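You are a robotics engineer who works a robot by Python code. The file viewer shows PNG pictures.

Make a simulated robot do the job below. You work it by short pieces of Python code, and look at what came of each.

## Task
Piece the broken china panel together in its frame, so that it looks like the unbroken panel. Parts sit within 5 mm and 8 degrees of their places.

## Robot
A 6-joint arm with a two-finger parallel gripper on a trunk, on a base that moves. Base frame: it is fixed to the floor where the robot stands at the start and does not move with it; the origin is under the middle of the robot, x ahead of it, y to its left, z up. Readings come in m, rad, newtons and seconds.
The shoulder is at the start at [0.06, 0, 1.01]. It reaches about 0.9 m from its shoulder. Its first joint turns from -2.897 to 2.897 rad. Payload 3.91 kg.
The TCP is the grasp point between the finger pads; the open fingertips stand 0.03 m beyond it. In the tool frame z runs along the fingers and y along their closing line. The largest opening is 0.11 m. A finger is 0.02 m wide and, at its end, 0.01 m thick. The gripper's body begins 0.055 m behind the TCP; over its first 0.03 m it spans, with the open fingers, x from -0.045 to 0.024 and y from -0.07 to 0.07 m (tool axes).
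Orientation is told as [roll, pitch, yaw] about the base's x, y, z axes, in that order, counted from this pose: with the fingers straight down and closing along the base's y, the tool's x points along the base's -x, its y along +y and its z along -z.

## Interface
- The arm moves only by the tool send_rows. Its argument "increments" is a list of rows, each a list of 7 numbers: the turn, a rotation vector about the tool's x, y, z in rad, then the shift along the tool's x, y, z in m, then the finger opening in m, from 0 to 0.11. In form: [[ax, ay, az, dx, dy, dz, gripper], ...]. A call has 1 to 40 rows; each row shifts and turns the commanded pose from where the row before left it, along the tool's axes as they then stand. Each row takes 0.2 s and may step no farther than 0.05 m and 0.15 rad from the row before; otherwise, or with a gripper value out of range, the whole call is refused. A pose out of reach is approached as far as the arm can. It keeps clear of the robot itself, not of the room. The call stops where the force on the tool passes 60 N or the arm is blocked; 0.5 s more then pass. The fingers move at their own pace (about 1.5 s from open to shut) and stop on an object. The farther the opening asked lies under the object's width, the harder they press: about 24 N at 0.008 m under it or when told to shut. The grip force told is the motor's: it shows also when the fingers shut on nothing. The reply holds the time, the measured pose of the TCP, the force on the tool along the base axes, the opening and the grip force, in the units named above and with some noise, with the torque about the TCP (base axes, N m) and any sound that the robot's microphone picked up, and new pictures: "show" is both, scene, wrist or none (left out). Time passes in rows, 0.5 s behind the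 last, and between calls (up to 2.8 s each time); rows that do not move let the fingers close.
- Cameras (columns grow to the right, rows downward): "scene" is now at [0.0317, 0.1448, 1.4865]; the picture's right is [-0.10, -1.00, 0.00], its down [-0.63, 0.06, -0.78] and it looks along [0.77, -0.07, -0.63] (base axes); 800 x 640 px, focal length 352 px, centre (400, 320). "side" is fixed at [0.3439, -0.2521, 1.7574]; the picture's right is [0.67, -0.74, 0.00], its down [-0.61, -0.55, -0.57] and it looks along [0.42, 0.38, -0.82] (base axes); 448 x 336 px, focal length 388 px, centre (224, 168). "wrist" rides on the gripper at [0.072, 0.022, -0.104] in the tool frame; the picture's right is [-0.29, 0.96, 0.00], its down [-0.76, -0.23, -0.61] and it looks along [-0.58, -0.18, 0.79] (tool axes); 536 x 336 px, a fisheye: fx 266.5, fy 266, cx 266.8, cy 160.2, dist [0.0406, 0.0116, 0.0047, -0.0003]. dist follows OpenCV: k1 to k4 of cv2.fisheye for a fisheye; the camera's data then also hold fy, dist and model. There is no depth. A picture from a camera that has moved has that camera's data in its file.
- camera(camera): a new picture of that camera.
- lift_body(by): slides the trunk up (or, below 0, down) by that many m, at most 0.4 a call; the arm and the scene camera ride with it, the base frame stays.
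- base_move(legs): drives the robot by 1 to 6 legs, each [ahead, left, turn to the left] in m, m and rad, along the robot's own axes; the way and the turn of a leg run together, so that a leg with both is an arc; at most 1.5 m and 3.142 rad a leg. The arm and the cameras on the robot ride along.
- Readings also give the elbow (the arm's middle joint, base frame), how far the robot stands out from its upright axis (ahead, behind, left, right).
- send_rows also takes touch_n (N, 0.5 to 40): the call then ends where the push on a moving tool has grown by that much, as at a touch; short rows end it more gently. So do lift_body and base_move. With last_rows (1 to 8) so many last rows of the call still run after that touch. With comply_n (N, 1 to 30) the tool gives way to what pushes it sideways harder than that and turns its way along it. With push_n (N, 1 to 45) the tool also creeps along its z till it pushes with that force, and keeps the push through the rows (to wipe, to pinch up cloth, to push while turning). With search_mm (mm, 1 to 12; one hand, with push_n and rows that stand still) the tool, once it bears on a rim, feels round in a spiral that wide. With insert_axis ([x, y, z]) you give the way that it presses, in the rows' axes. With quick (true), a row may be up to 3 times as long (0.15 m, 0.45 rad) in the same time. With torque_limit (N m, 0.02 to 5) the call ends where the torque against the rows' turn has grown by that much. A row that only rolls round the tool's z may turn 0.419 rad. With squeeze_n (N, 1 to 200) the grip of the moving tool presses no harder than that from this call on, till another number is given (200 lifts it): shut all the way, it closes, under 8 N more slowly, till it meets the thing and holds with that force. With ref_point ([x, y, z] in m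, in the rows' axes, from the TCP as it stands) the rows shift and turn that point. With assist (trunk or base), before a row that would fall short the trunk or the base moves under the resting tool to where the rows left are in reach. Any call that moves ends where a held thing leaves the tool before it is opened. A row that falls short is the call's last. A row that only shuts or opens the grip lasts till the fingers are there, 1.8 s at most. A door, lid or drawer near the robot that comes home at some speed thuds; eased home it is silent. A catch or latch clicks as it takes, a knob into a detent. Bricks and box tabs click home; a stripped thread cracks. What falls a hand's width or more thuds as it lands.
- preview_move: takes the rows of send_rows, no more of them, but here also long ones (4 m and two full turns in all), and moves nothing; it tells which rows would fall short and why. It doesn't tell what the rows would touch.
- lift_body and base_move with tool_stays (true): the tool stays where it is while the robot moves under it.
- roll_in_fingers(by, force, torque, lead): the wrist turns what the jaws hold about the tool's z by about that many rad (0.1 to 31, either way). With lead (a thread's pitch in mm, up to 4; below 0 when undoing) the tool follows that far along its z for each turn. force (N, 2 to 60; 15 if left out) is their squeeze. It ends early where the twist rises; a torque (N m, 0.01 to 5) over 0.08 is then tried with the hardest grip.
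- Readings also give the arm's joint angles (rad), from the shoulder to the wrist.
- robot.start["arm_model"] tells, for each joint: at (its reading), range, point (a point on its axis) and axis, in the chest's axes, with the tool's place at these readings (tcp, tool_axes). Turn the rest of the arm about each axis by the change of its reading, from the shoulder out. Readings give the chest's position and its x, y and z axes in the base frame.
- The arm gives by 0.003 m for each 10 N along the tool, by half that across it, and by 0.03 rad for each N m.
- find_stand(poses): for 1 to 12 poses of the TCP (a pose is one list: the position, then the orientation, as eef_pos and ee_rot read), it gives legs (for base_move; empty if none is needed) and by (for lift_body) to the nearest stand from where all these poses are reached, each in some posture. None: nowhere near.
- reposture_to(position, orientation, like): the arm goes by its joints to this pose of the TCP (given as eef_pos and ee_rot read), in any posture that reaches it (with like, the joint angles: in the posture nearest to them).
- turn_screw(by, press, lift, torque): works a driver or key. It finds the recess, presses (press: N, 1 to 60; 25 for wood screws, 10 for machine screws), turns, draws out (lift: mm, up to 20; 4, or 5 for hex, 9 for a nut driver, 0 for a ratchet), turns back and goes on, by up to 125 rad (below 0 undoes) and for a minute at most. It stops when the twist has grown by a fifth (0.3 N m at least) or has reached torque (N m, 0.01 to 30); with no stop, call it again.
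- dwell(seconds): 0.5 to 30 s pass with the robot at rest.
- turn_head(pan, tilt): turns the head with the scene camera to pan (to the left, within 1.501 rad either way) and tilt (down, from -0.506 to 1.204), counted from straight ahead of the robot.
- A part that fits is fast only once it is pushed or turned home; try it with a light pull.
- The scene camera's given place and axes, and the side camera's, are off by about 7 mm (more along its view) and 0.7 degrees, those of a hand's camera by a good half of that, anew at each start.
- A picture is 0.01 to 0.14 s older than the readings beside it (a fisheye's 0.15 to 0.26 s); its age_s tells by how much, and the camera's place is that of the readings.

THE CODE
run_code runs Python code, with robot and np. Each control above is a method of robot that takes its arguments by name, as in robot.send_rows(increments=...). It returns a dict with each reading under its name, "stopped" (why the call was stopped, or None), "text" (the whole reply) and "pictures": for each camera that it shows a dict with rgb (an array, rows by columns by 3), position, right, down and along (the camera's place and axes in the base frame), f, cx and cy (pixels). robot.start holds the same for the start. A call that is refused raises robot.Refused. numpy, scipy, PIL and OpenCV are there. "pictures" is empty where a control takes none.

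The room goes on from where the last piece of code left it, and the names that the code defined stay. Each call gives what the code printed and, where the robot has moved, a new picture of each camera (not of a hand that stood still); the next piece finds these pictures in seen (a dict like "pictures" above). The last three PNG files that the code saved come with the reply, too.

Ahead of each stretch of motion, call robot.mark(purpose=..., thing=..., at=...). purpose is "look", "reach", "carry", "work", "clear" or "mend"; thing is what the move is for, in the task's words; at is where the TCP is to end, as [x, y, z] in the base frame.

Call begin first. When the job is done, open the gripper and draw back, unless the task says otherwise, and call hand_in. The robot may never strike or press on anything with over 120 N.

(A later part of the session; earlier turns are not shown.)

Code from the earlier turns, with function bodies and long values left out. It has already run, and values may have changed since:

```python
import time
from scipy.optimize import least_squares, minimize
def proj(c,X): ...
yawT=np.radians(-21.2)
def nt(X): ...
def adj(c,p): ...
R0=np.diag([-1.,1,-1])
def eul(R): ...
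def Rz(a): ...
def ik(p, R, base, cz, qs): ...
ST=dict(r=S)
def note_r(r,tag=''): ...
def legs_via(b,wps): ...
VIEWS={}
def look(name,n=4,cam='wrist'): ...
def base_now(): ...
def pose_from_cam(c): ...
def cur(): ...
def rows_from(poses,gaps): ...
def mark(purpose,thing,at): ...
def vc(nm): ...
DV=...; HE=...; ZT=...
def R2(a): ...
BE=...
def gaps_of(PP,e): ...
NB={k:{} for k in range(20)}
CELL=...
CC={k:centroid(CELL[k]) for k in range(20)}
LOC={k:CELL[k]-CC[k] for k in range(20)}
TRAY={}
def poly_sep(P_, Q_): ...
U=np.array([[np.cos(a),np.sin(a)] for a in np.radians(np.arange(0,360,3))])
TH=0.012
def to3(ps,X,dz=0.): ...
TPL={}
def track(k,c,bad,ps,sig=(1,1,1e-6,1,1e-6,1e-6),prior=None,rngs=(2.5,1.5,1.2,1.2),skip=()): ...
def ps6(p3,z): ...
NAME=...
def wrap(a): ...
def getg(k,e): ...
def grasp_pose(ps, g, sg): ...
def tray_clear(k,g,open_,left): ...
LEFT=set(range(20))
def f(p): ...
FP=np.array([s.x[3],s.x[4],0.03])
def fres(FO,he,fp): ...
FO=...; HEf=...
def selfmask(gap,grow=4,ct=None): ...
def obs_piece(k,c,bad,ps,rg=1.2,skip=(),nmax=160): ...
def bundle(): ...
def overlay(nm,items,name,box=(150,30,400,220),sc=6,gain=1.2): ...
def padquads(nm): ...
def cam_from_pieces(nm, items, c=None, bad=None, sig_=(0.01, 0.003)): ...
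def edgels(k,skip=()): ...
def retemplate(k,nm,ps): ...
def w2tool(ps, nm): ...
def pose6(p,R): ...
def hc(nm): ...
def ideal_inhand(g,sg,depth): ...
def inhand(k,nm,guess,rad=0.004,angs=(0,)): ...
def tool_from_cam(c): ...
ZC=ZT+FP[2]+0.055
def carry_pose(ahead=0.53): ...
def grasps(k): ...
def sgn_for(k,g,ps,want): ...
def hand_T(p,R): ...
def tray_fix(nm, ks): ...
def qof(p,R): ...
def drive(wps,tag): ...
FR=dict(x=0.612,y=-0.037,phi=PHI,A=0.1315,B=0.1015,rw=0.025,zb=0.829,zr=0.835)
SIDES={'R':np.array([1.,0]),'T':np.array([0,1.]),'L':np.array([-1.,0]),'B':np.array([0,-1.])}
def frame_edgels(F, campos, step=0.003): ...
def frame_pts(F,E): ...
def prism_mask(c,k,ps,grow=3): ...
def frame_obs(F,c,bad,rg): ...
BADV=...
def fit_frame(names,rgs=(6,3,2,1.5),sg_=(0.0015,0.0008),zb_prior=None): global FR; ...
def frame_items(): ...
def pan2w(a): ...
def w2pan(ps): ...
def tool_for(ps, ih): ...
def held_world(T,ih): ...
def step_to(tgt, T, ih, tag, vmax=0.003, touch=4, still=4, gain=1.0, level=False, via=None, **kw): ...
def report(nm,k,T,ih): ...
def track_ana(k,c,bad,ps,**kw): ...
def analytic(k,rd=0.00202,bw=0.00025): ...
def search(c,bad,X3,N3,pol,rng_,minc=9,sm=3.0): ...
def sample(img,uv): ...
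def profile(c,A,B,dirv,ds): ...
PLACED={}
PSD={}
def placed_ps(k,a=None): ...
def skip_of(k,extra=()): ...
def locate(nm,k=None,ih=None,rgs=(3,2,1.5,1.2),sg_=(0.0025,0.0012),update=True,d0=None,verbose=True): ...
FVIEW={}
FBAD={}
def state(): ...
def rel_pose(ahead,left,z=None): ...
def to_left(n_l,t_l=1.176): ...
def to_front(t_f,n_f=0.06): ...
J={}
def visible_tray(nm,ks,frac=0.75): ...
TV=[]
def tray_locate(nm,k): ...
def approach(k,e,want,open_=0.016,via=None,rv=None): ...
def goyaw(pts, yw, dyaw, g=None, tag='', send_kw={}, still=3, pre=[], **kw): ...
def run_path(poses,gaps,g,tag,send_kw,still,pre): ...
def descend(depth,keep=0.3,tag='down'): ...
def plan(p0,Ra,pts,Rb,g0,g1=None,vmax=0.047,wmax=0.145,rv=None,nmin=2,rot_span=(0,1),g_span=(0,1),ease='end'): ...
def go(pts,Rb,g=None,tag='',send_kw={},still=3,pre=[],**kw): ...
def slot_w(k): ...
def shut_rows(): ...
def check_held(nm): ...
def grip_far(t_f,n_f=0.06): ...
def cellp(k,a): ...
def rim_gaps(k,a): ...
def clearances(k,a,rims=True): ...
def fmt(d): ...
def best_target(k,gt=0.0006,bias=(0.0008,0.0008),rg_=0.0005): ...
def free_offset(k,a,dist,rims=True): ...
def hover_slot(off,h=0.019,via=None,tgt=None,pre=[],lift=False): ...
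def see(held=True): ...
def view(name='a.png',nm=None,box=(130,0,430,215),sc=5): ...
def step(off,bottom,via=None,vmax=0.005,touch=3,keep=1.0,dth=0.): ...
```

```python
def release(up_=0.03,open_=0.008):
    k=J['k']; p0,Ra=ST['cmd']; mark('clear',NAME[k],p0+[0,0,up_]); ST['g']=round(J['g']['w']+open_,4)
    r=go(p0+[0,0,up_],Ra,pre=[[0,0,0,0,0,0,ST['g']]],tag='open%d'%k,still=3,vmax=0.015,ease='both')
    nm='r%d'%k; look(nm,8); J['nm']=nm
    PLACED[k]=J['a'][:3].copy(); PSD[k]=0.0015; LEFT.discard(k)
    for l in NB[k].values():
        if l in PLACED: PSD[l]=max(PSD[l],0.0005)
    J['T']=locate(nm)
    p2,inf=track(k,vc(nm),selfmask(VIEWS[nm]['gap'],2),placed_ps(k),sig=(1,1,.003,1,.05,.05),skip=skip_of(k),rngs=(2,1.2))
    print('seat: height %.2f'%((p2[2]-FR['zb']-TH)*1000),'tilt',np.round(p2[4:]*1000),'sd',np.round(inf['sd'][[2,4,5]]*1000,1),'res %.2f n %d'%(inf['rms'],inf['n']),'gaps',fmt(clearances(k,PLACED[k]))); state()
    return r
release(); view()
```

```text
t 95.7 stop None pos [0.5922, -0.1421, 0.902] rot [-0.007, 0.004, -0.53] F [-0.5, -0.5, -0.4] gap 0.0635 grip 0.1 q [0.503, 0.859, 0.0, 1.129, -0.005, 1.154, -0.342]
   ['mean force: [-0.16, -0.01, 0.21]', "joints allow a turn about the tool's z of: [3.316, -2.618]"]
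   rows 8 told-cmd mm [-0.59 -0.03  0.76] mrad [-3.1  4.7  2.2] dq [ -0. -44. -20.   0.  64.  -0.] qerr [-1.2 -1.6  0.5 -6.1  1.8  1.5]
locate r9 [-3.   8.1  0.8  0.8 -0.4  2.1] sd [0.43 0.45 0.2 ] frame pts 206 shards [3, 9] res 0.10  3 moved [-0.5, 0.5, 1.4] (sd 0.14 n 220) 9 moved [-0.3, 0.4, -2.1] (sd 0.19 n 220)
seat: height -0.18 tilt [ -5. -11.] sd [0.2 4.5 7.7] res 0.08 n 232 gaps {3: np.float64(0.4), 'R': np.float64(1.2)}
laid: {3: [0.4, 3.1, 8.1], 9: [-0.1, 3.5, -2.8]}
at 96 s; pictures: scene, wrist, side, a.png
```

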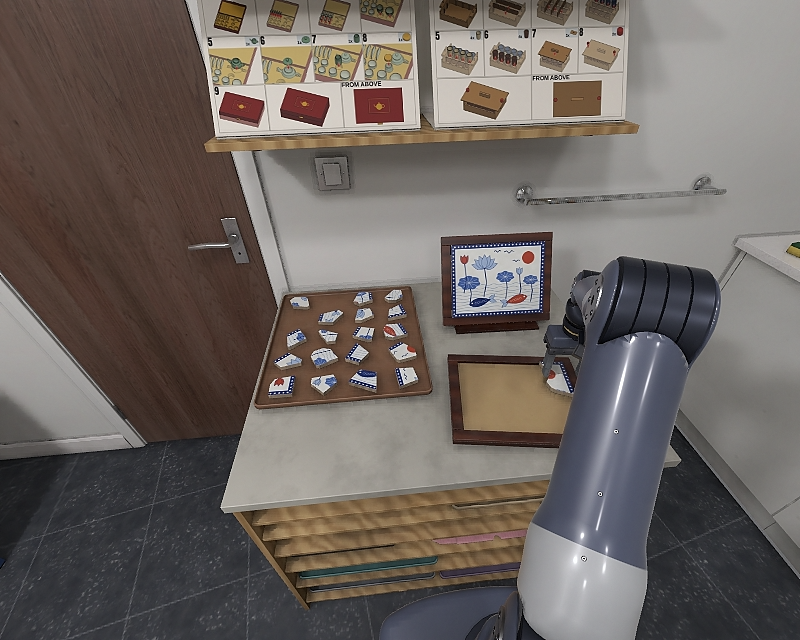

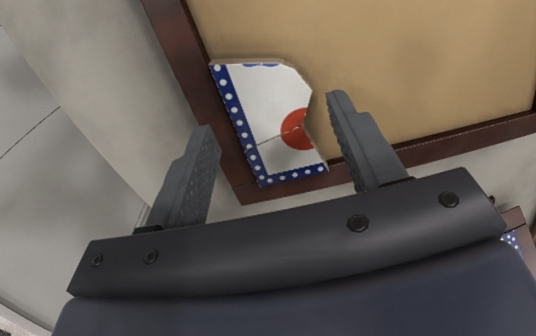

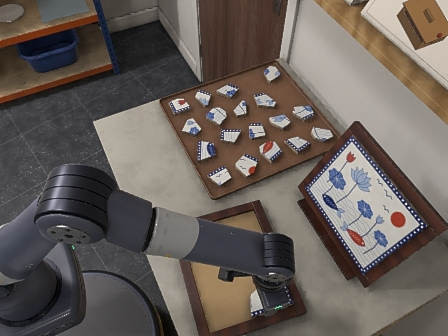

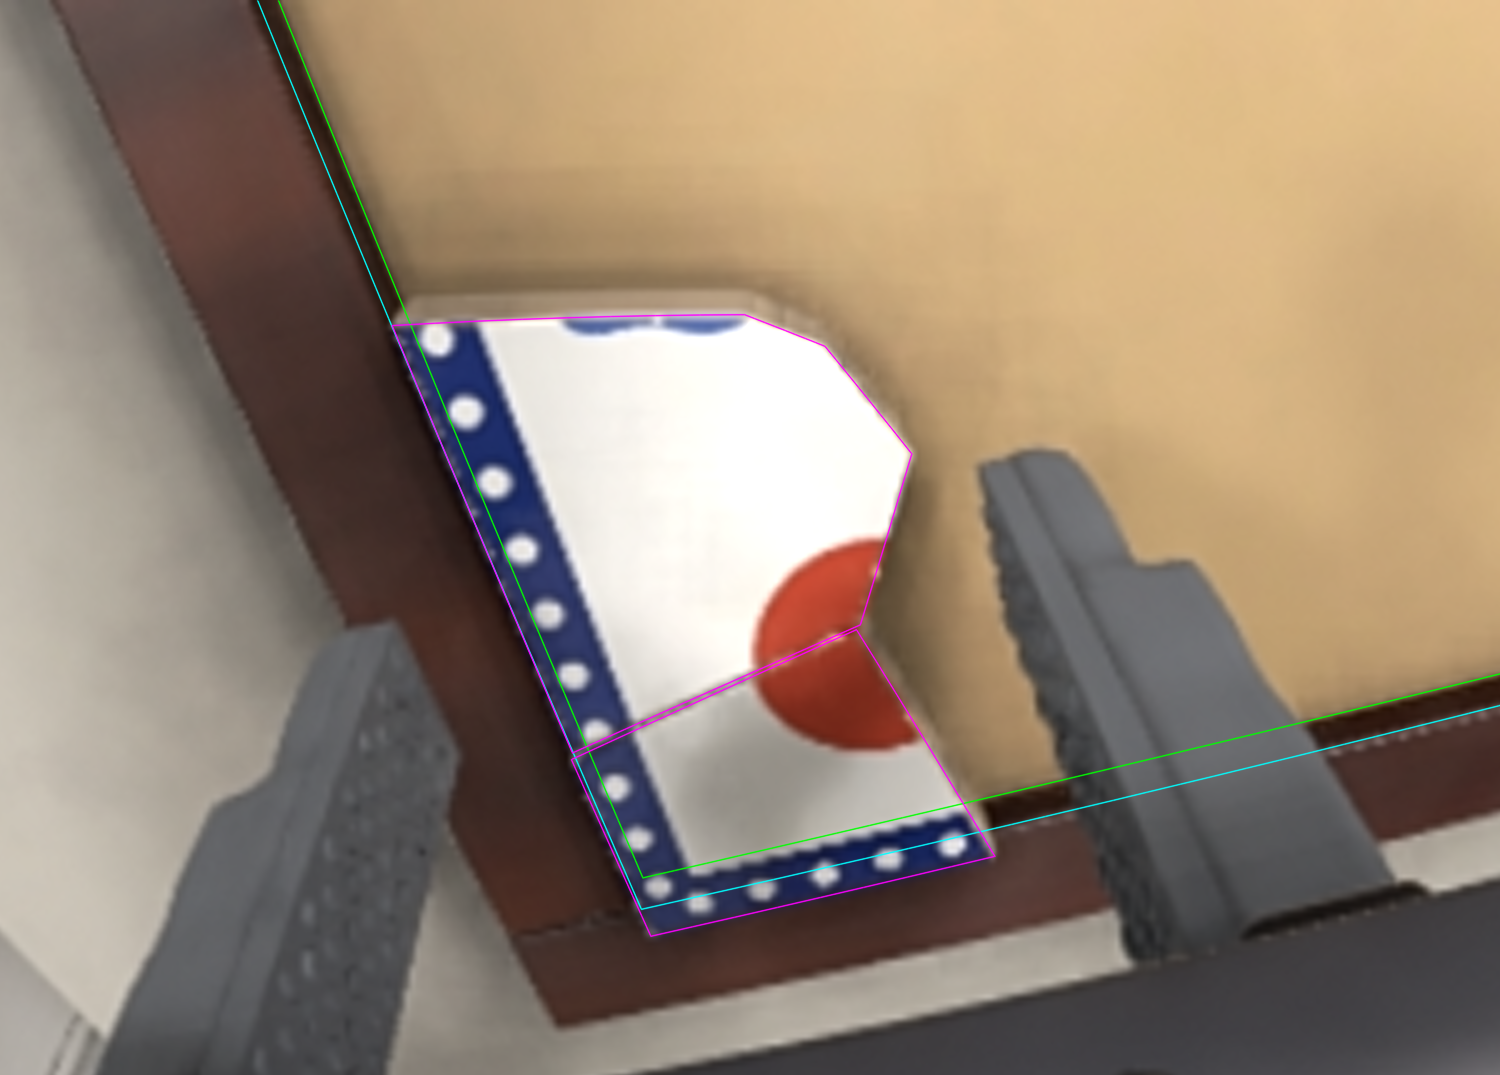

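```python
FR.update(wo=0.0005,zf=0.0)   # wo: how far the wall stands behind the bed's seen edge; zf: height of that edge over the shards' feet
FK=['x','y','phi','A','B','rw','zb','zr','wo','zf']
FR['A']+=0.0005;FR['B']+=0.0005;FR['rw']-=0.0005
def frame_pts(F,E):
    n=E[:,:2]; kd=E[:,3]; h_=np.where(n[:,0]!=0,F['A'],F['B'])+(kd==3)*F['rw']-(kd==0)*F['wo']; t_=np.c_[-n[:,1],n[:,0]]; R=R2(F['phi'])
    X=np.c_[(n*h_[:,None]+t_*E[:,2:3])@R.T+[F['x'],F['y']],np.where(kd==0,F['zb']+F['zf'],F['zr'])]
    return X,np.c_[n@R.T,np.zeros(len(n))],np.where(kd<=1,-1.,1.)
for nm in('fa','f3','w0','fb','fc','fd'): FVIEW.setdefault(nm,{}); FBAD.setdefault(nm,BADV[nm])
def big_bundle(fnames,tviews,groups,nmax=120,sg_=(0.002,0.001)):
    # groups: view -> {shard: state id}; shards with the same id did not move between those views
    global HE,HEf,FP,ZT
    FOb={}
    for nm in fnames:
        c=vc(nm); E,uv,nr,w=frame_obs(FR,c,BADV[nm],2.0); w=w*np.where(E[:,3]==2,0.4,0.7)
        FOb[nm]=((E,uv,nr,w),{l:obs_piece(l,c,FBAD[nm],placed_ps(l,a),1.3,skip_of(l),nmax=nmax) for l,a in FVIEW[nm].items()})
    ids={}
    for nm in fnames:
        for l,a in FVIEW[nm].items(): ids[(l,groups(nm,l))]=a
    keys=list(ids); TOb=[]
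    for nm,ks,tr in tviews:
        c=vc(nm); bad=selfmask(VIEWS[nm]['gap'],2); TOb.append((nm,[(to3(ps6(tr[l],0.),o[0]),)+o[1:] for l in ks for o in [obs_piece(l,c,bad,ps6(tr[l],ZT),1.3,nmax=60)]]))
    TOb=[(nm,[np.concatenate([o[j] for o in O]) for j in range(4)]) for nm,O in TOb]
    names=list(fnames)+[t[0] for t in TOb]; nF=len(FK); o1=9+nF+4; o2=o1+3*len(keys); tc=np.mean([TRAY[k][:2] for k in range(20)],0)
    def f(p):
        he=p[:6]; fp=p[6:9]; F=dict(zip(FK,p[9:9+nF])); tx,ty,tth,zt=p[9+nF:o1]; r=[]
        for i,nm in enumerate(names):
            d=p[o2+6*i:o2+6*i+6]; c=adj(adj(VIEWS[nm],he),d); r.append(np.r_[d[:3]/sg_[0],d[3:]/sg_[1]])
            if nm in FOb:
                (E,uv,nr,w),O=FOb[nm]; r.append(((proj(c,frame_pts(F,E)[0])-uv)*nr).sum(1)*w/0.4)
                for l,o in O.items():
                    j=o1+3*keys.index((l,groups(nm,l))); a=p[j:j+3]; X=np.c_[((o[0]@R2(a[2]).T+a[:2])@R2(F['phi']).T)+[F['x'],F['y']],np.full(len(o[0]),F['zb']+TH)]
                    r.append(((proj(c,X)-o[1])*o[2]).sum(1)*o[3]/0.4)
            else:
                X,uv,nr,w=dict(TOb)[nm]; X=np.c_[(X[:,:2]-tc)@R2(tth).T+tc+[tx,ty],np.full(len(X),zt)]; r.append(((proj(c,X)-uv)*nr).sum(1)*w/0.6)
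        return np.r_[np.concatenate(r),fres(FO,he,fp)/0.5,he[:3]/0.006,he[3:]/0.004,(fp[2]-FP[2])/0.0001,F['zf']/0.003,F['wo']/0.003]
    x0=np.r_[HE,FP,[FR[k] for k in FK],0,0,0,ZT,np.concatenate([ids[k] for k in keys]+[[]]),np.concatenate([DV[n] for n in names])]
    s=least_squares(f,x0,loss='soft_l1',x_scale=0.001,max_nfev=12); sd=np.sqrt(np.diag(np.linalg.inv(s.jac.T@s.jac)))
    print('HE',np.round(s.x[:9]*1000,2),np.round(sd[:9]*1000,2)); print({k:'%.2f+-%.2f'%(s.x[9+i]*1000,sd[9+i]*1000) for i,k in enumerate(FK)},'tray',np.round(s.x[9+nF:o1]*1000,2))
    for j,k in enumerate(keys): print(k,np.round((s.x[o1+3*j:o1+3*j+3]-np.r_[CC[k[0]],0])*1000,2),np.round(sd[o1+3*j:o1+3*j+3]*1000,2))
    print({nm:np.round(s.x[o2+6*i:o2+6*i+6]*1000,1).tolist() for i,nm in enumerate(names)},np.median(abs(s.fun)))
    def commit():
        global HE,HEf,FP,ZT
        HE=s.x[:6].copy();HEf=HE.copy();FP=s.x[6:9].copy(); FR.update(zip(FK,s.x[9:9+nF])); tx,ty,tth,ZT=s.x[9+nF:o1]
        mv=lambda t:np.r_[(t[:2]-tc)@R2(tth).T+tc+[tx,ty],t[2]+tth]
        for k in TRAY: TRAY[k]=mv(TRAY[k])
        for nm,ks,tr in TV:
            for l in tr: tr[l]=mv(tr[l])
        for i,nm in enumerate(names): DV[nm]=s.x[o2+6*i:o2+6*i+6].copy()
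        for nm in fnames:
            for l in FVIEW[nm]:
                j=o1+3*keys.index((l,groups(nm,l))); FVIEW[nm][l]=s.x[j:j+3].copy(); PLACED[l]=FVIEW[nm][l].copy()
    return commit
for nm in('h3c','tmp'): TV.append((nm,[3,8,9],{l:TRAY[l].copy() for l in(3,8,9)}))
FN=['w0','f3','fa','fb','fc','fd','r3','s9_0','s9_1','s9_2','r9']
t0=time.time(); cm=big_bundle(FN,TV,lambda nm,l:0); print(time.time()-t0)
```

```text
HE [ 5.14 -2.23 -4.21 -0.97  1.17  5.82  0.58  9.88 27.74] [0.98 1.02 0.77 0.16 0.16 0.35 0.12 0.04 0.1 ]
{'x': '614.19+-0.83', 'y': '-37.48+-0.54', 'phi': '-2094.24+-1.24', 'A': '131.67+-0.36', 'B': '100.88+-0.80', 'rw': '23.53+-0.08', 'zb': '834.97+-0.52', 'zr': '839.24+-0.62', 'wo': '1.07+-0.12', 'zf': '-1.76+-0.33'} tray [-5.100e-01  3.100e-01  1.190e+00  8.391e+02]
(3, 0) [0.17 0.74 8.88] [0.32 0.86 1.29]
(9, 0) [-0.44  1.23 -3.95] [0.33 0.87 2.2 ]
{'w0': [-0.6, 1.2, 0.4, 0.1, 0.4, -1.1], 'f3': [0.0, 0.4, -0.2, -0.5, 0.2, 0.9], 'fa': [-0.8, 1.0, 0.4, -0.8, 0.3, -0.4], 'fb': [0.2, -0.3, 0.9, 0.5, -1.0, -0.0], 'fc': [-0.1, -0.5, -0.8, -0.1, -0.1, 0.5], 'fd': [0.0, -0.7, -0.0, -0.6, -0.6, -0.0], 'r3': [0.6, -0.1, -0.9, 0.1, -0.1, -0.5], 's9_0': [-0.1, -0.1, -2.1, -1.3, 0.6, 0.5], 's9_1': [0.8, 0.5, 0.2, 0.2, 0.0, -0.0], 's9_2': [-0.7, -0.9, -1.0, 0.5, -0.2, -0.6], 'r9': [-1.5, 2.3, 0.4, 1.4, -0.0, 0.5], 'h9': [0.2, 1.1, -0.7, 0.2, 0.5, -0.4], 'g9': [1.7, -0.3, 1.0, -1.4, -0.3, 0.9], 'h3c': [1.4, 0.6, 0.5, 0.9, -0.0, -0.4], 'tmp': [1.0, -1.0, 0.7, -0.1, 0.2, 0.3]} 0.15599730844547252
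14.765441656112671
at 96 s; pictures: none, as the robot has not moved
```

```python
cm(); cm=big_bundle(FN,TV,lambda nm,l:0); cm(); state(); view(nm='r9')
import pickle
def dump():
    pickle.dump(dict(HE=HE,FP=FP,ZT=ZT,FR=FR,TRAY=TRAY,PLACED=PLACED,CELL=CELL,TPL=TPL,LEFT=LEFT),open('state.pkl','wb'))
dump()
for k_,e_ in[(14,2),(14,0),(14,4)]:
    g_=getg(k_,e_)
    for s_ in(1,-1):
        pxy,yw=grasp_pose(TRAY[k_],g_,s_); print(e_,s_,nt(pxy),'yaw-T %.0f'%np.degrees(wrap(yw-yawT)),'place yaw-T %.0f'%np.degrees(wrap(yw+FR['phi']-TRAY[k_][2]-yawT)),tray_clear(k_,g_,0.016,LEFT))
```

```text
HE [ 5.61 -1.75 -4.47 -1.05  1.23  5.87  0.56  9.88 27.74] [0.97 1.   0.77 0.16 0.16 0.34 0.12 0.04 0.1 ]
{'x': '614.36+-0.86', 'y': '-37.77+-0.54', 'phi': '-2093.58+-1.23', 'A': '131.76+-0.35', 'B': '100.69+-0.83', 'rw': '23.54+-0.08', 'zb': '834.95+-0.52', 'zr': '838.98+-0.62', 'wo': '1.13+-0.12', 'zf': '-1.93+-0.33'} tray [ 4.0000e-02 -2.1000e-01  1.0700e+00  8.3913e+02]
(3, 0) [0.16 0.36 9.15] [0.31 0.89 1.3 ]
(9, 0) [-0.48  0.95 -5.1 ] [0.32 0.9  2.37]
{'w0': [-1.0, 0.5, 0.1, -0.1, 0.6, -1.0], 'f3': [-0.0, 0.4, -0.0, -0.4, 0.1, 0.8], 'fa': [-1.3, 0.7, 0.1, -0.8, 0.1, -0.4], 'fb': [0.5, -0.9, 0.5, 0.5, -1.0, -0.1], 'fc': [0.2, -1.1, -1.1, -0.1, -0.1, 0.4], 'fd': [0.3, -1.3, -0.4, -0.6, -0.6, -0.1], 'r3': [0.4, -1.0, -1.1, 0.2, -0.1, -0.6], 's9_0': [-0.2, -1.3, -2.4, -1.2, 0.7, 0.5], 's9_1': [0.2, -0.7, -0.0, 0.2, -0.1, 0.1], 's9_2': [-0.6, -1.8, -1.3, 0.5, -0.1, -0.7], 'r9': [-1.1, 0.6, 0.1, 1.6, 0.1, 0.6], 'h9': [0.6, 0.6, -1.3, 0.4, 0.7, -0.3], 'g9': [0.7, -0.2, 0.6, -1.4, -0.3, 0.9], 'h3c': [0.9, 0.2, 0.4, 0.9, -0.1, -0.5], 'tmp': [0.8, -1.0, -0.2, -0.1, 0.1, 0.2]} 0.1593443481273287
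laid: {3: [0.2, 0.4, 9.2], 9: [-0.5, 0.9, -5.1]}
2 1 [1.021 0.539] yaw-T 112 place yaw-T 100 (np.float64(15.9), 13)
2 -1 [1.021 0.539] yaw-T -68 place yaw-T -80 (np.float64(15.9), 13)
0 1 [1.01  0.534] yaw-T -19 place yaw-T -31 (np.float64(16.3), 19)
0 -1 [1.01  0.534] yaw-T 161 place yaw-T 149 (np.float64(16.3), 19)
4 1 [1.014 0.543] yaw-T -102 place yaw-T -115 (np.float64(8.7), 13)
4 -1 [1.014 0.543] yaw-T 78 place yaw-T 65 (np.float64(8.7), 13)
at 96 s; pictures: a.png
```

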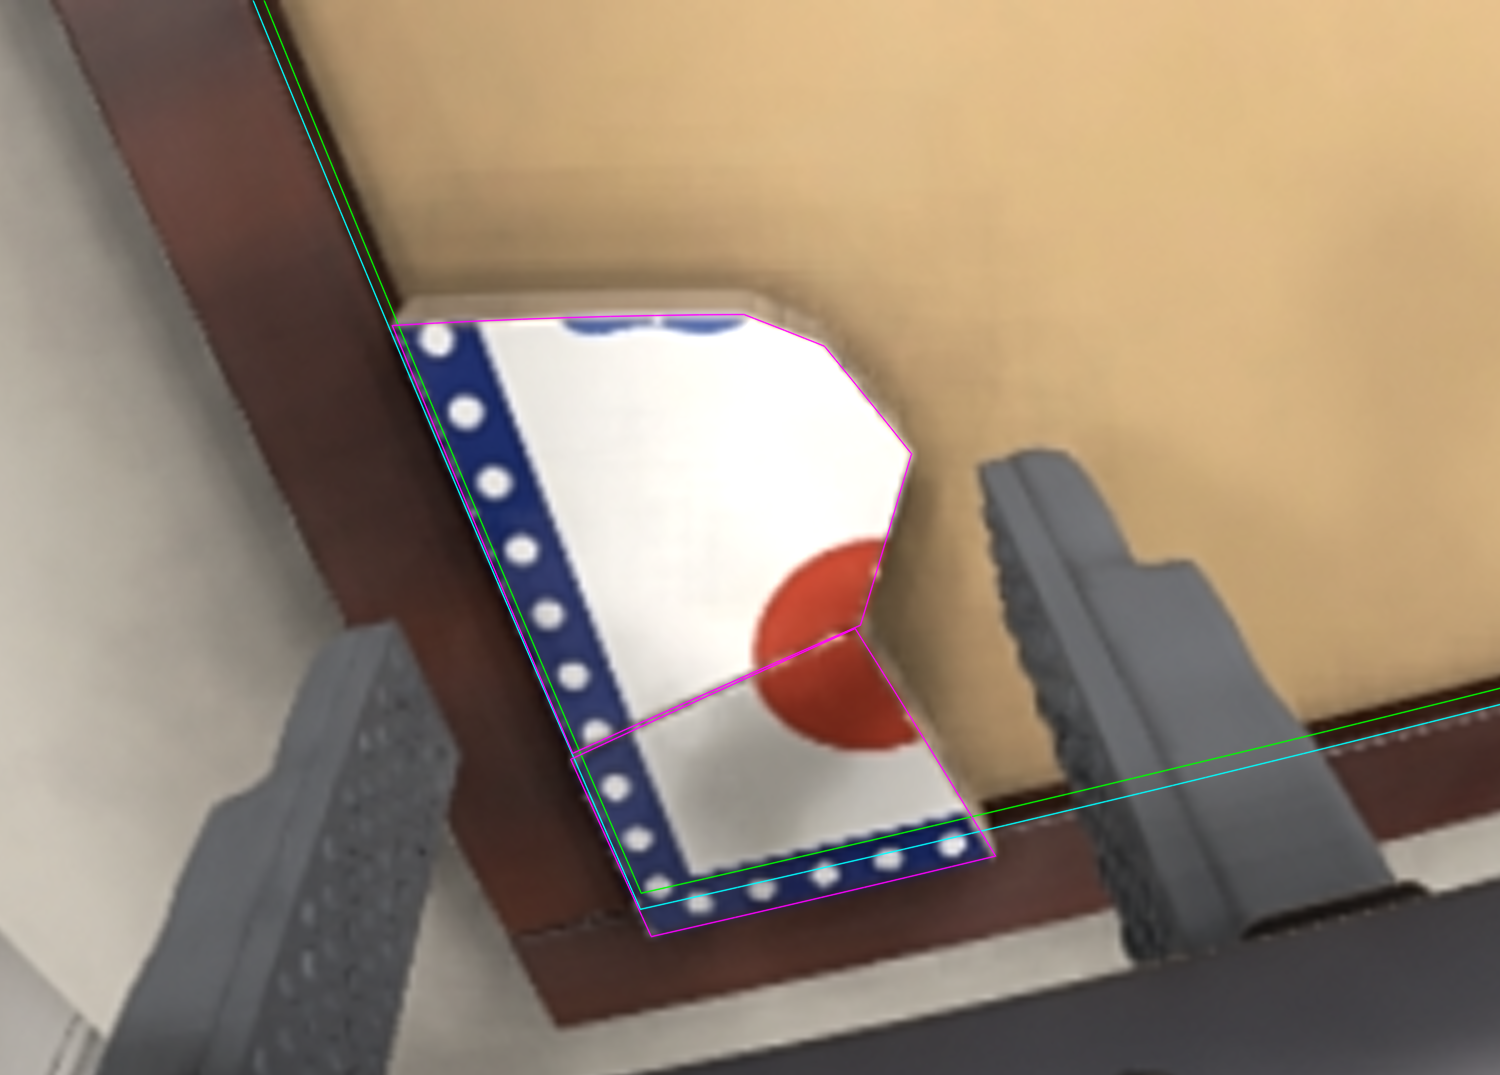

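```python
sh_=FR['A']-0.030-FR['B']; FR['B']+=sh_; dxy=R2(FR['phi'])@[0,-sh_]; FR['x']+=dxy[0]; FR['y']+=dxy[1]
for l in PLACED: PLACED[l][1]+=sh_
for nm in FVIEW:
    for l in FVIEW[nm]: FVIEW[nm][l]=FVIEW[nm][l]+[0,sh_,0]
state()
def leave_for_far(k,e,want,n_l,t_l=1.17,open_=0.016):
    g=getg(k,e); sg=sgn_for(k,g,TRAY[k],want); pxy,yw=grasp_pose(TRAY[k],g,sg)
    mark('reach',NAME[k],np.r_[pxy,ZT+FP[2]-0.006]); p0,Ra=ST['cmd']; b,cz=base_now(); y0=eul(Ra)[2]
    rel_end=wrap(yw-(yawT-np.pi/2)-0.45)+0.45; rel0=wrap(y0-b[2]+0.3)-0.3; dy=0.5*(rel_end-rel0)
    r=goyaw([np.r_[p0[:2],ZC+0.005],rel_pose(0.52,0.05)],y0+dy,dy,g=round(g['w']+open_,4),tag='leave',still=0,ease='both')
    if r['stopped']: return r
    r=to_left(n_l,t_l)
    if r['stopped']: return r
    return approach(k,e,want,open_)
leave_for_far(14,0,yawT-0.3,0.73,1.165)
```

```text
laid: {3: [0.2, 1.4, 9.2], 9: [-0.5, 2.0, -5.1]}
t 98.6 stop None pos [0.6872, 0.162, 0.9241] rot [-0.001, -0.005, 0.165] F [-0.3, 0.1, -0.1] gap 0.0725 grip 0.0 q [-0.108, 0.616, 0.0, 1.482, 0.002, 1.038, -0.431]
   ["joints allow a turn about the tool's z of: [3.316, -2.443]"]
   rows 12 told-cmd mm [1.16 0.98 2.2 ] mrad [ 0.6 -2.4 -1.7] dq [-614. -237.  349.    0. -112.  -88.] qerr [-2.2 -2.6 -3.7  1.3  4.1  3.2]
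drive [[-0.012, 0.456, 0.001], [0.0, 0.581, -1.571], [0.011, 0.31, 0.0]] t 107.0 None ['cut short: leg 2'] at [0.725 1.14 ] -91.0 gap 0.0725 0.0
q [-0.5   1.07  0.    0.8  -0.    1.27 -0.76] ik 0.0000 shelf 0.094 finger room (np.float64(16.3), 19) reach 0.621
t 110.2 stop None pos [1.1318, 0.1318, 0.879] rot [-0.004, -0.001, -0.701] F [-0.1, -0.2, -0.2] gap 0.0725 grip 0.0 q [-0.492, 1.065, 0.0, 0.806, -0.003, 1.265, -0.764]
   ['mean force: [-0.11, 0.02, 0.03]', "joints allow a turn about the tool's z of: [3.665, -2.094]"]
   rows 13 told-cmd mm [-4.26  1.08 -1.93] mrad [-3.4  1.7 -2.9] dq [-387.  451. -681.    1.  234. -334.] qerr [  6.   -4.2  14.5  -2.2 -13.5  -2.4]
tray h14 [14, 18] cc 0.94 [ 4.4  2.2 -0.2 -0.4  2.4  1.6] res 0.06
shard vs map [-0.02  0.    0.03 -6.45 -0.1   1.18] res 0.08
at 110 s; pictures: scene, wrist, side
```

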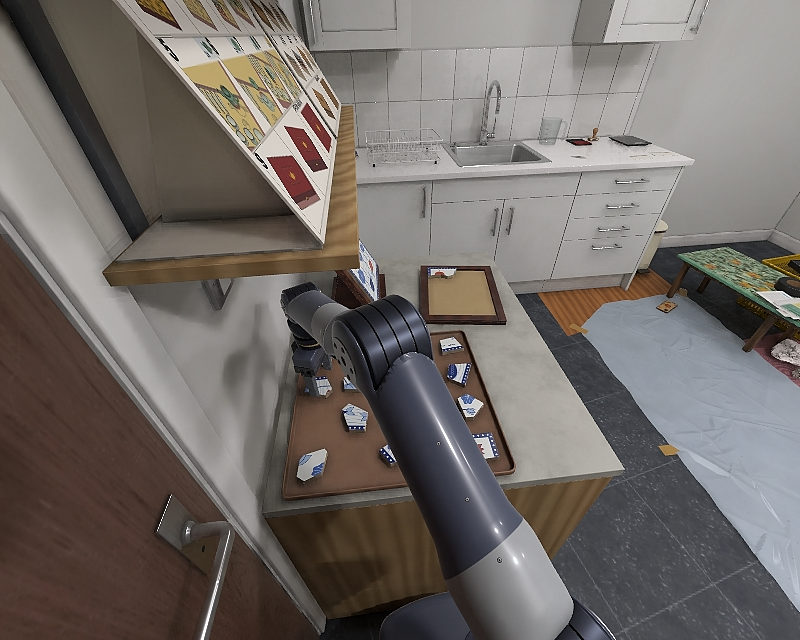

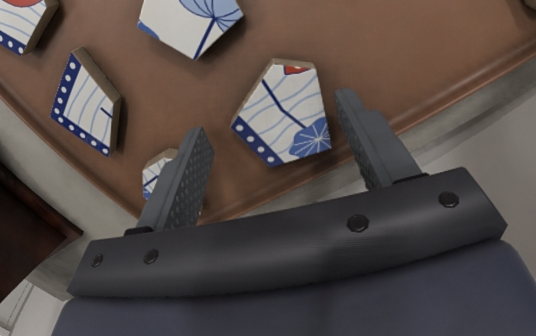

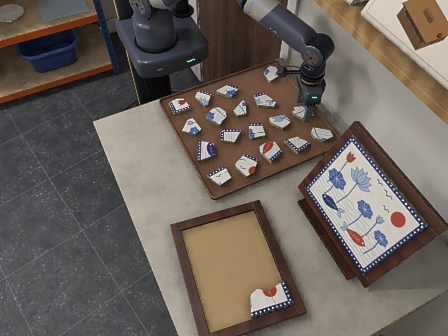

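```python
def chest():
    r=ST['r']; A=np.array(r['chest axes']).T; u,s_,vt=np.linalg.svd(A); return np.array(r['chest position']),u@vt
def drive(wps,tag):
    b0,cz0=base_now(); legs=legs_via(b0,wps); c0,A0=chest(); pc_,Rc_=ST['cmd']
    r=note_r(robot.base_move(legs=legs),tag); b1,cz1=base_now(); c1,A1=chest()
    print('drive',np.round(legs,3).tolist(),'t',r['time'],r['stopped'],[l for l in r['text'].split('\n') if 'cut' in l or 'bump' in l or 'sound' in l],'at',nt(b1),round(np.degrees(b1[2]-yawT),1),'gap',r['finger_gap'],r['grip_force'])
    ST['cmd']=(c1+A1@A0.T@(pc_-c0),A1@A0.T@Rc_); told=cur(); print('   told-cmd',np.round((told[0]-ST['cmd'][0])*1000,1))
    if r['stopped']: ST['cmd']=told
    return r
descend(0.006,keep=0.5)
```

```text
step [  0.86   1.59 -16.87] -6.4
t 112.2 stop None pos [1.1319, 0.1346, 0.8626] rot [-0.003, -0.001, -0.701] F [0.1, 0.0, -0.1] gap 0.0725 grip 0.1 q [-0.496, 1.077, 0.0, 0.834, -0.003, 1.227, -0.761]
   ['mean force: [0.13, -0.07, 0.3]', "joints allow a turn about the tool's z of: [3.665, -2.269]"]
   rows 9 told-cmd mm [-2.58  2.14  0.63] mrad [-2.3  2.7  4.1] dq [ -2.  18.  19.   0. -37.   8.] qerr [ 2.8 -9.1 16.3 -3.2 -9.1 -5.8]
tray g14 [14, 18] cc 0.98 [ 2.7  2.5  0.2 -0.9  0.7  0.6] res 0.05
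in hand 14 cc 0.97 rms 0.07 n 821 depth 4.57 vs guess [ 3.3  -1.01 -1.43 -4.55] tilt [ 0.3 -1.9] sd [0.07 0.02 0.12 1.06 2.67 2.54]
at 112 s; pictures: scene, wrist, side
```

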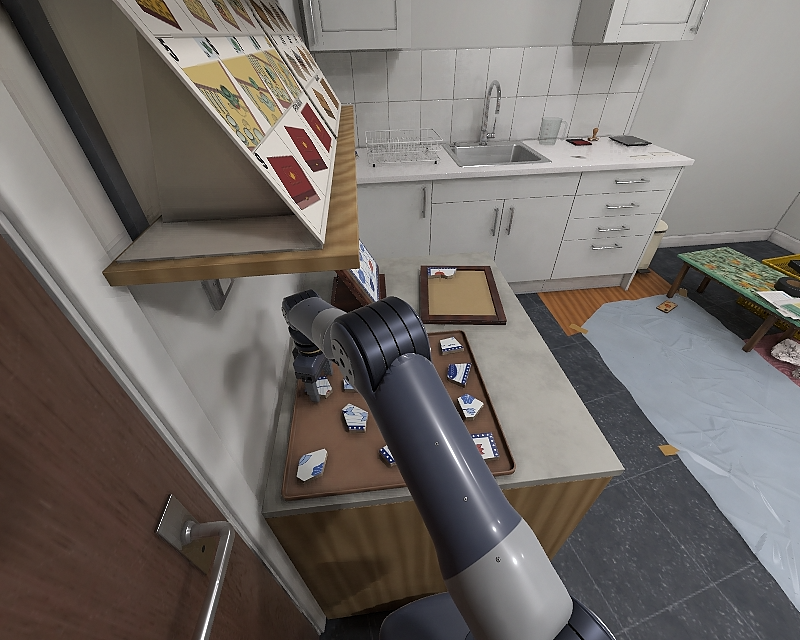

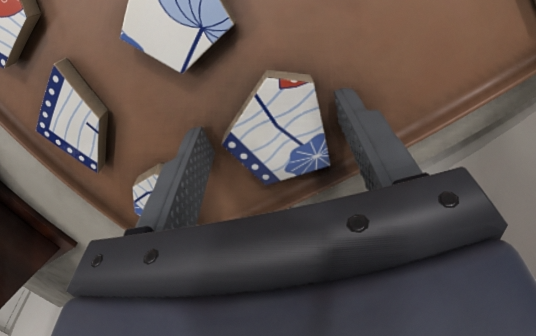

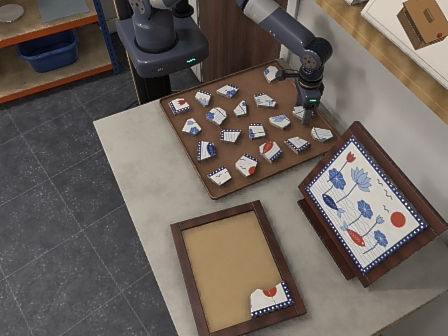

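```python
def shut_rows(depth=0.006):
    # a last trim of the fingers' place, if the picture calls for it, then shut
    ideal=ideal_inhand(J['g'],J['sg'],depth); e=J['ih'][:3]-ideal[:3]; rows=[]
    if abs(e[0])>0.0018 or abs(e[2])>0.0008 or abs(e[1])>0.003:
        p0,Ra=ST['cmd']; d=Ra@R0@e*0.9; print('trim',np.round(e*1000,1))
        poses,gaps=plan(p0,Ra,[p0+d],Ra,ST['g'],vmax=0.002); rows=rows_from(poses,gaps)+[[0,0,0,0,0,0,ST['g']]]; ST['cmd']=poses[-1]; J['ih'][:3]-=e*0.9
    J['ih'][1]=ideal[1]; J['ih'][3]=ideal[3]
    ST['g']=round(J['g']['w']-0.011,4); return rows+[[0,0,0,0,0,0,ST['g']]]*2
def check_held(nm):
    look(nm,4); ih=inhand(J['k'],nm,J['ih'],0.004,(0,-0.03,0.03)); ok=ST['r']['grip_force']>15 and np.abs(ih[4:]).max()<0.035 and abs(ih[2]-J['ih'][2])<0.0025
    J['ih']=ih; return ok
def grip_far(t_f,n_f=0.06,depth=0.006):
    k=J['k']; mark('carry',NAME[k],tool_for(slot_w(k),J['ih'])[0]); pre=shut_rows(depth)
    p0,Ra=ST['cmd']; yp=slot_w(k)[3]-J['ih'][3]; y0=eul(Ra)[2]
    b,cz=base_now(); rel_end=wrap(yp-yawT+0.3)-0.3; rel0=wrap(y0-b[2]-0.45)+0.45; dy=0.55*(rel_end-rel0)
    r=goyaw([p0+[0,0,0.07],p0+[0,0,0.07],rel_pose(0.53,0)],y0+dy,dy,pre=pre,tag='lift%d'%k,rot_span=(0.12,1),still=0,ease='start',vmax=0.042)
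    if r['stopped'] or not check_held('l%d'%k): print('NOT HELD WELL'); return False
    r=to_front(t_f,n_f); return not r['stopped']
if grip_far(0.33):
    k=14; tg=best_target(14,bias=(0.0008,0.0012),rg_=0.0012)
    hover_slot(np.array([-0.002,-0.003]),tgt=tg); view(); state()
```

```text
trim [ 3.3 -1.  -1.4]
t 117.2 stop None pos [0.8868, 0.3109, 0.9234] rot [-0.005, 0.0, -1.695] F [0.5, -0.1, -1.1] gap 0.0557 grip 24.1 q [0.003, 0.639, 0.0, 1.447, -0.002, 1.054, -0.264]
   ["joints allow a turn about the tool's z of: [3.142, -2.618]"]
   rows 19 told-cmd mm [-1.16  2.12  1.82] mrad [ 0.1  3.3 -1.8] dq [ 501. -456.  645.   -0. -189.  487.] qerr [ 2.6 -6.8  5.  -3.6  0.7  1. ]
in hand 14 cc 0.85 rms 0.07 n 776 depth 6.61 vs guess [-1.04 -0.34  0.75  3.83] tilt [ 0.5 -5.9] sd [0.09 0.03 0.16 1.1  2.94 2.96]
drive [[-0.033, -0.305, 0.018], [0.0, -0.581, 1.571], [0.01, -0.476, 0.0]] t 125.6 None ['cut short: leg 2'] at [0.059 0.311] -0.1 gap 0.0557 24.0
   told-cmd [-0.  -1.7  1.3]
target [ 1.1  2.  -0.6] {9: np.float64(0.5), 'R': np.float64(1.2)} hover {9: np.float64(4.0), 'R': np.float64(3.2)}
t 128.4 stop None pos [0.5334, -0.1119, 0.8886] rot [0.004, 0.004, -0.915] F [-0.4, 0.6, -1.0] gap 0.0557 grip 23.2 q [0.489, 0.703, 0.0, 1.463, 0.003, 0.979, 0.052]
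   ['mean force: [-0.17, -0.02, -0.77]', "joints allow a turn about the tool's z of: [2.967, -2.967]"]
   rows 14 told-cmd mm [-0.61 -0.61  0.93] mrad [5.3 0.4 4.4] dq [484.  60.  21.   0. -82. 326.] qerr [ 3.2  0.3 -4.2  3.9  8.1 -9.8]
in hand 14 cc 0.89 rms 0.08 n 771 depth 6.82 vs guess [-0.14  0.02  0.21 -0.15] tilt [ 1.8 -5. ] sd [0.09 0.03 0.16 1.12 3.11 3.01]
locate s14_0 [-0.6 -1.7  1.7 -1.1 -0.1 -0.8] sd [0.48 0.37 0.28] frame pts 167 shards [9] res 0.09  9 moved [-0.1, -0.5, -2.9] (sd 0.29 n 55)
held-target [-0.67 -4.6   1.8 ] bottom 20.7 tips 25.9 gaps {9: np.float64(4.5), 'R': np.float64(1.9)} true-told [-1.4  0.   0.6] lean [ 2. -4.]
laid: {3: [0.2, 1.4, 9.2], 9: [-0.5, 1.5, -8.0]}
at 128 s; pictures: scene, wrist, side, a.png
```

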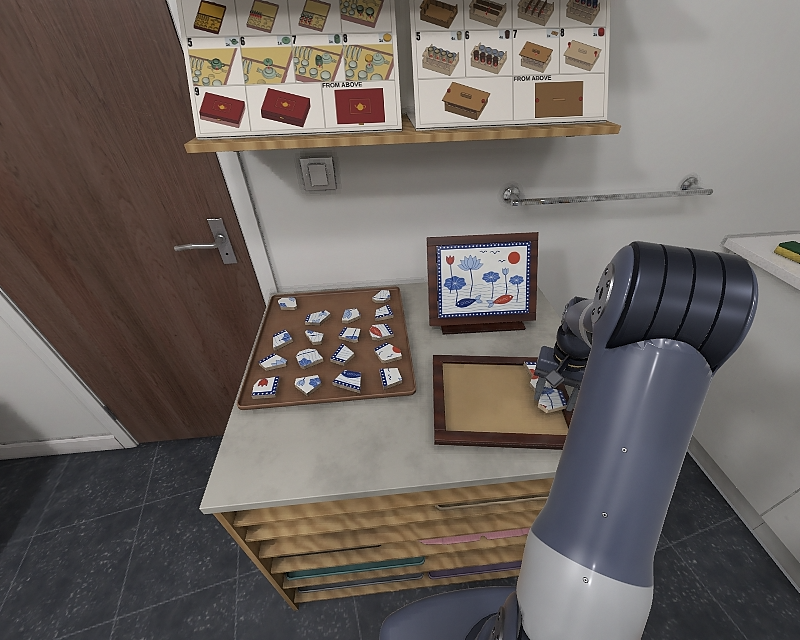

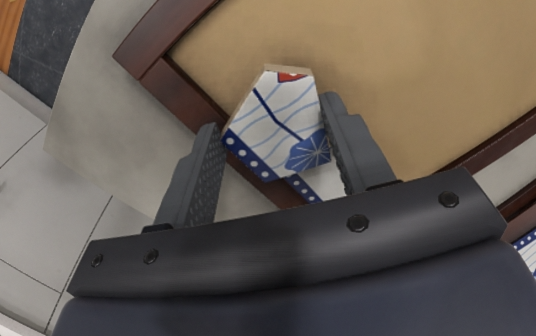

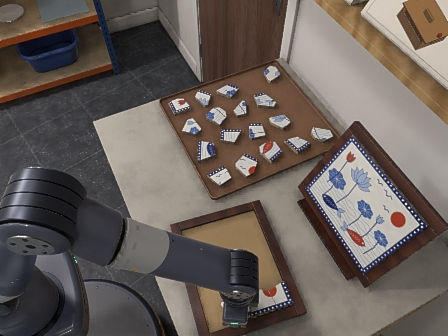

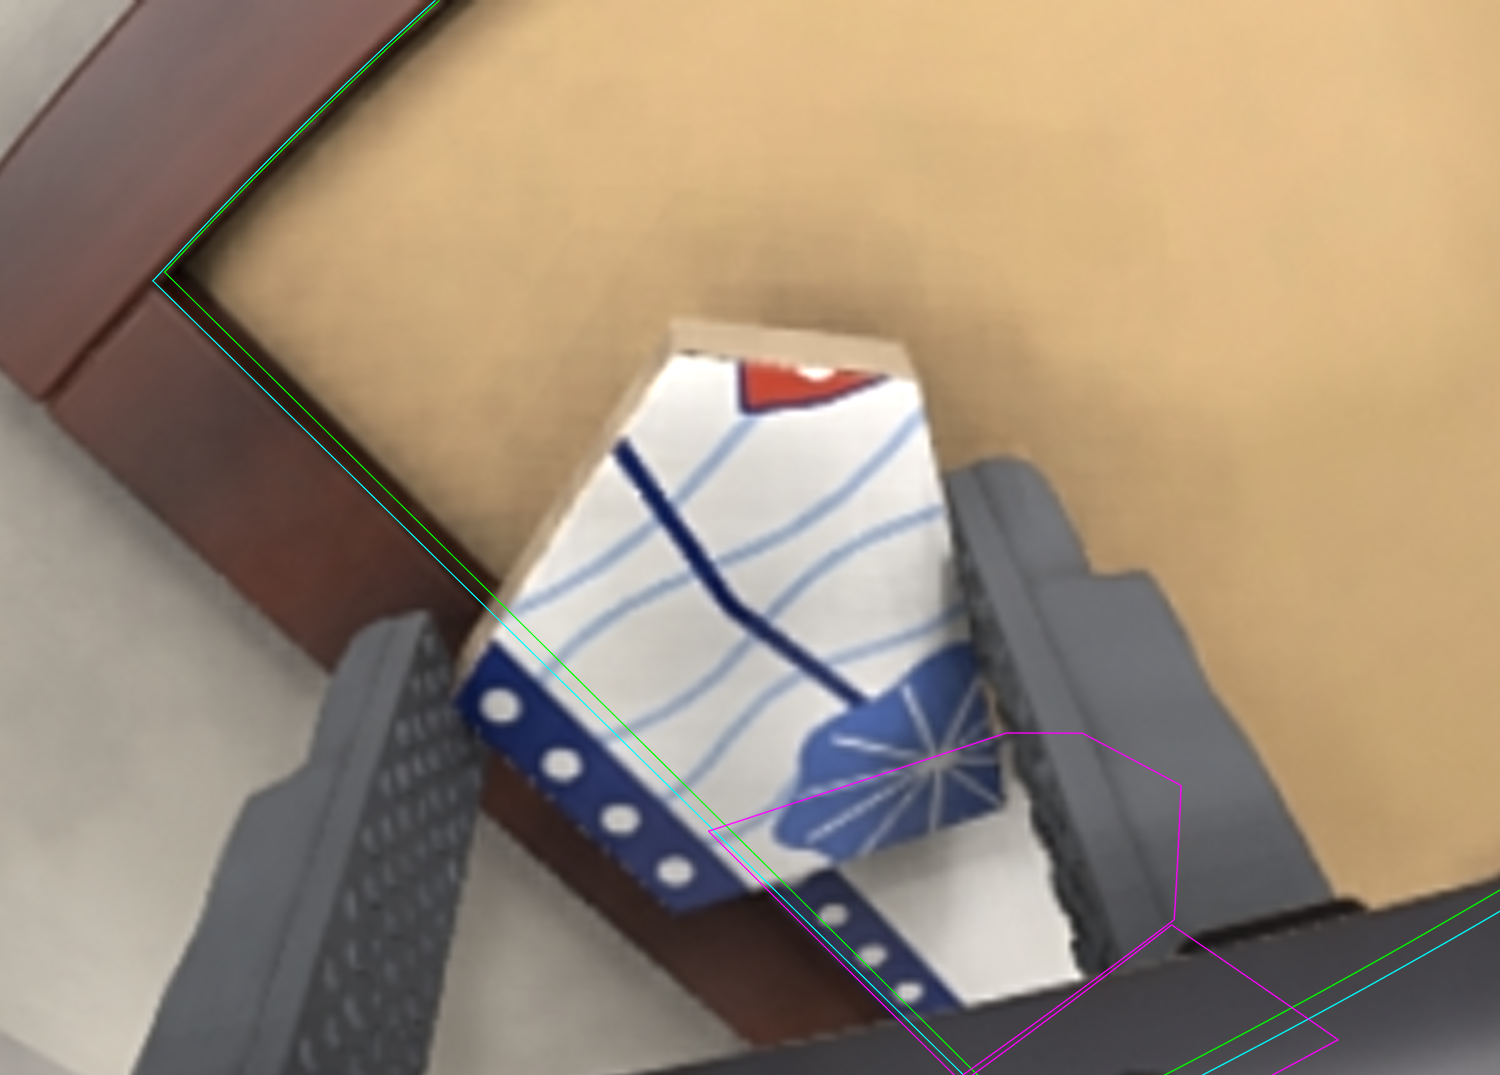

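```python
step(np.array([-0.0012,-0.002]),0.0025,keep=0.7,vmax=0.006)
if not ST['r']['stopped'] and min(clearances(14,J['a'][:3]).values())>0: step(np.array([-0.0002,-0.0002]),0.0012,vmax=0.002)
```

```text
step mm [  2.33  -1.01 -17.97] mrad -1.8
t 130.4 stop None pos [0.5361, -0.1133, 0.8694] rot [0.001, 0.004, -0.922] F [-1.1, 0.2, -0.2] gap 0.0557 grip 24.1 q [0.483, 0.745, 0.0, 1.459, 0.003, 0.942, 0.066]
   ['mean force: [-0.48, 0.06, -0.75]', "joints allow a turn about the tool's z of: [2.967, -2.967]"]
   rows 9 told-cmd mm [ 1.47 -2.35  0.91] mrad [ 6.3  1.3 -3.6] dq [ -2.  37.   2.  -0. -39.   4.] qerr [  2.3   6.3 -15.5   4.   14.8  -1.1]
in hand 14 cc 0.86 rms 0.08 n 772 depth 6.87 vs guess [-0.03  0.01  0.05 -0.6 ] tilt [ 1.4 -3.7] sd [0.08 0.03 0.15 1.09 3.06 3.11]
locate s14_1 [-0.2 -0.8  1.3 -1.  -1.3 -1.3] sd [0.38 0.33 0.23] frame pts 139 shards [9] res 0.11  9 moved [0.0, -0.3, -0.4] (sd 0.25 n 44)
held-target [-1.45 -0.37 -7.66] bottom 2.5 tips 7.6 gaps {9: np.float64(0.6), 'R': np.float64(2.5)} true-told [-1.7  1.3  0.3] lean [ 4. -2.]
step mm [-0.48 -1.21 -1.27] mrad 7.7
t 131.5 stop stopped in row 3: the force on the tool changed by as much as was asked; the commanded pose now lies on the row's line, as far along as the tool got pos [0.5351, -0.1128, 0.869] rot [0.004, 0.002, -0.919] F [-0.5, -0.9, -0.5] gap 0.0557 grip 24.3 q [0.485, 0.742, 0.0, 1.464, 0.005, 0.935, 0.056]
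   ["joints allow a turn about the tool's z of: [2.967, -2.967]", "stopped in row 3: the force on the tool changed by as much as was asked; the commanded pose now lies on the row's line, as far along as the tool got"]
   rows 6 told-cmd mm [ 0.46 -0.66  1.44] mrad [ 4.9 -1.2 -6.4] dq [  2.   4.  -2.  -0.  -2. -10.] qerr [ 2.   0.2 -6.1  5.1  8.9  1.4]
in hand 14 cc 0.87 rms 0.08 n 769 depth 6.84 vs guess [ 0.02 -0.   -0.02 -0.08] tilt [ 0.8 -3.5] sd [0.08 0.03 0.15 1.09 3.05 3.12]
locate s14_2 [ 0.   0.2  1.4 -0.8 -1.  -0.7] sd [0.35 0.33 0.22] frame pts 134 shards [9] res 0.10 
held-target [-1.08 -1.12 -2.33] bottom 1.4 tips 6.6 gaps {9: np.float64(1.1), 'R': np.float64(2.2)} true-told [-1.1  0.9  0. ] lean [ 3. -5.]
at 131 s; pictures: scene, wrist, side
```

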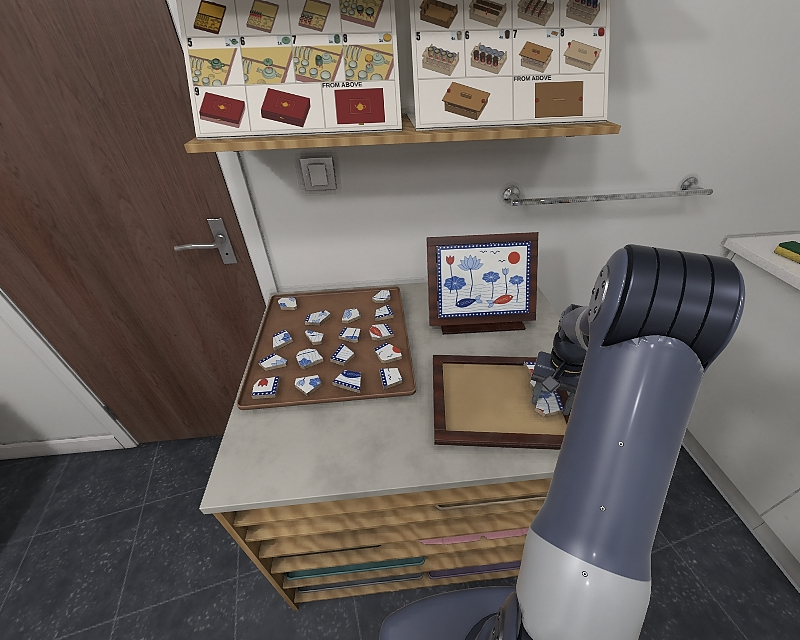

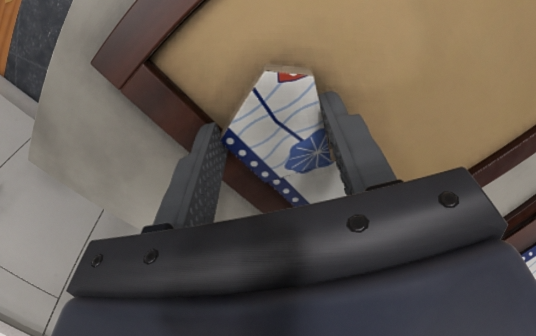

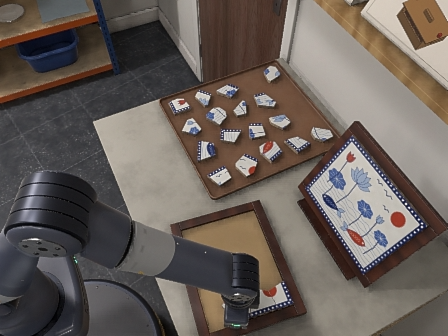

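```python
release(); view()
FN+=['s14_0','s14_1','s14_2','r14']
cm=big_bundle([n for n in FN if n not in('fb','fc','fd')],TV,lambda nm,l:0)
```

```text
t 133.4 stop None pos [0.537, -0.1141, 0.8995] rot [0.004, 0.002, -0.919] F [-0.3, 0.3, 0.0] gap 0.0646 grip 0.1 q [0.485, 0.695, 0.0, 1.438, 0.005, 1.011, 0.056]
   ['mean force: [-0.3, -0.04, -0.14]', "joints allow a turn about the tool's z of: [2.967, -2.967]"]
   rows 8 told-cmd mm [ 0.75 -1.29 -1.01] mrad [ 0.9 -2.1  0.4] dq [ -0. -53. -19.  -0.  72.   0.] qerr [ 1.5  4.6 -4.4  2.6 -0.8 -3.3]
locate r14 [ 0.9 -2.6 -0.5 -0.4 -0.3 -1.8] sd [0.42 0.32 0.18] frame pts 197 shards [9, 14] res 0.06  14 moved [-0.8, 0.2, -3.4] (sd 0.18 n 220)
seat: height -0.15 tilt [-3.  2.] sd [0.2 4.1 4.2] res 0.08 n 804 gaps {9: np.float64(1.4), 'R': np.float64(2.9)}
laid: {3: [0.2, 1.4, 9.2], 9: [-0.5, 1.4, -6.1], 14: [-0.7, 1.1, -6.4]}
HE [ 5.53 -2.46 -4.41 -0.94  1.21  5.87  0.57  9.88 27.74] [0.85 0.98 0.75 0.15 0.15 0.34 0.12 0.04 0.1 ]
{'x': '613.95+-0.43', 'y': '-37.64+-0.40', 'phi': '-2093.07+-1.24', 'A': '131.91+-0.33', 'B': '101.23+-0.18', 'rw': '23.59+-0.07', 'zb': '834.84+-0.49', 'zr': '838.66+-0.54', 'wo': '1.34+-0.11', 'zf': '-1.82+-0.25'} tray [-1.1000e-01  6.7000e-01 -7.7000e-01  8.3929e+02]
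(3, 0) [0.21 0.77 8.49] [0.3  0.17 1.3 ]
(9, 0) [-0.46  1.39 -6.52] [0.3  0.17 1.54]
(14, 0) [-0.62  1.26 -4.98] [0.31 0.18 3.53]
{'w0': [-0.1, 0.9, -0.1, 0.2, 0.0, -1.6], 'f3': [0.1, 0.7, -0.3, -0.3, 0.1, 1.0], 'fa': [-0.9, 1.6, -0.5, -1.0, 0.1, -0.3], 'r3': [0.5, -0.4, -1.6, -0.0, -0.1, -0.5], 's9_0': [0.2, -1.5, -2.8, -1.3, 0.7, 0.6], 's9_1': [0.9, -1.0, -0.4, 0.2, 0.1, 0.1], 's9_2': [-0.7, -2.4, -1.7, 0.6, -0.2, -0.6], 'r9': [-0.8, -0.1, -0.4, 1.7, 0.2, 0.6], 's14_0': [-0.8, -2.6, 1.1, -0.5, 0.3, 0.5], 's14_1': [-0.2, -2.7, 0.5, -0.2, -0.7, -0.1], 's14_2': [-0.2, -1.3, -0.1, 0.1, -0.4, 0.3], 'r14': [-0.7, -3.1, -1.8, 0.2, -0.1, -0.6], 'h9': [0.2, 0.7, -0.6, 0.7, 0.4, -0.7], 'g9': [1.0, -0.0, 1.0, -1.1, -0.5, 0.5], 'h3c': [0.7, 0.1, 0.6, 1.5, -0.1, -0.6], 'tmp': [0.6, -0.6, 0.3, 0.4, 0.2, 0.1], 'h14': [-0.1, 0.6, -0.1, 0.1, 1.3, 1.0], 'g14': [0.4, 0.5, 0.1, -0.4, -0.1, 0.3]} 0.15679538298900217
at 133 s; pictures: scene, wrist, side, a.png
```

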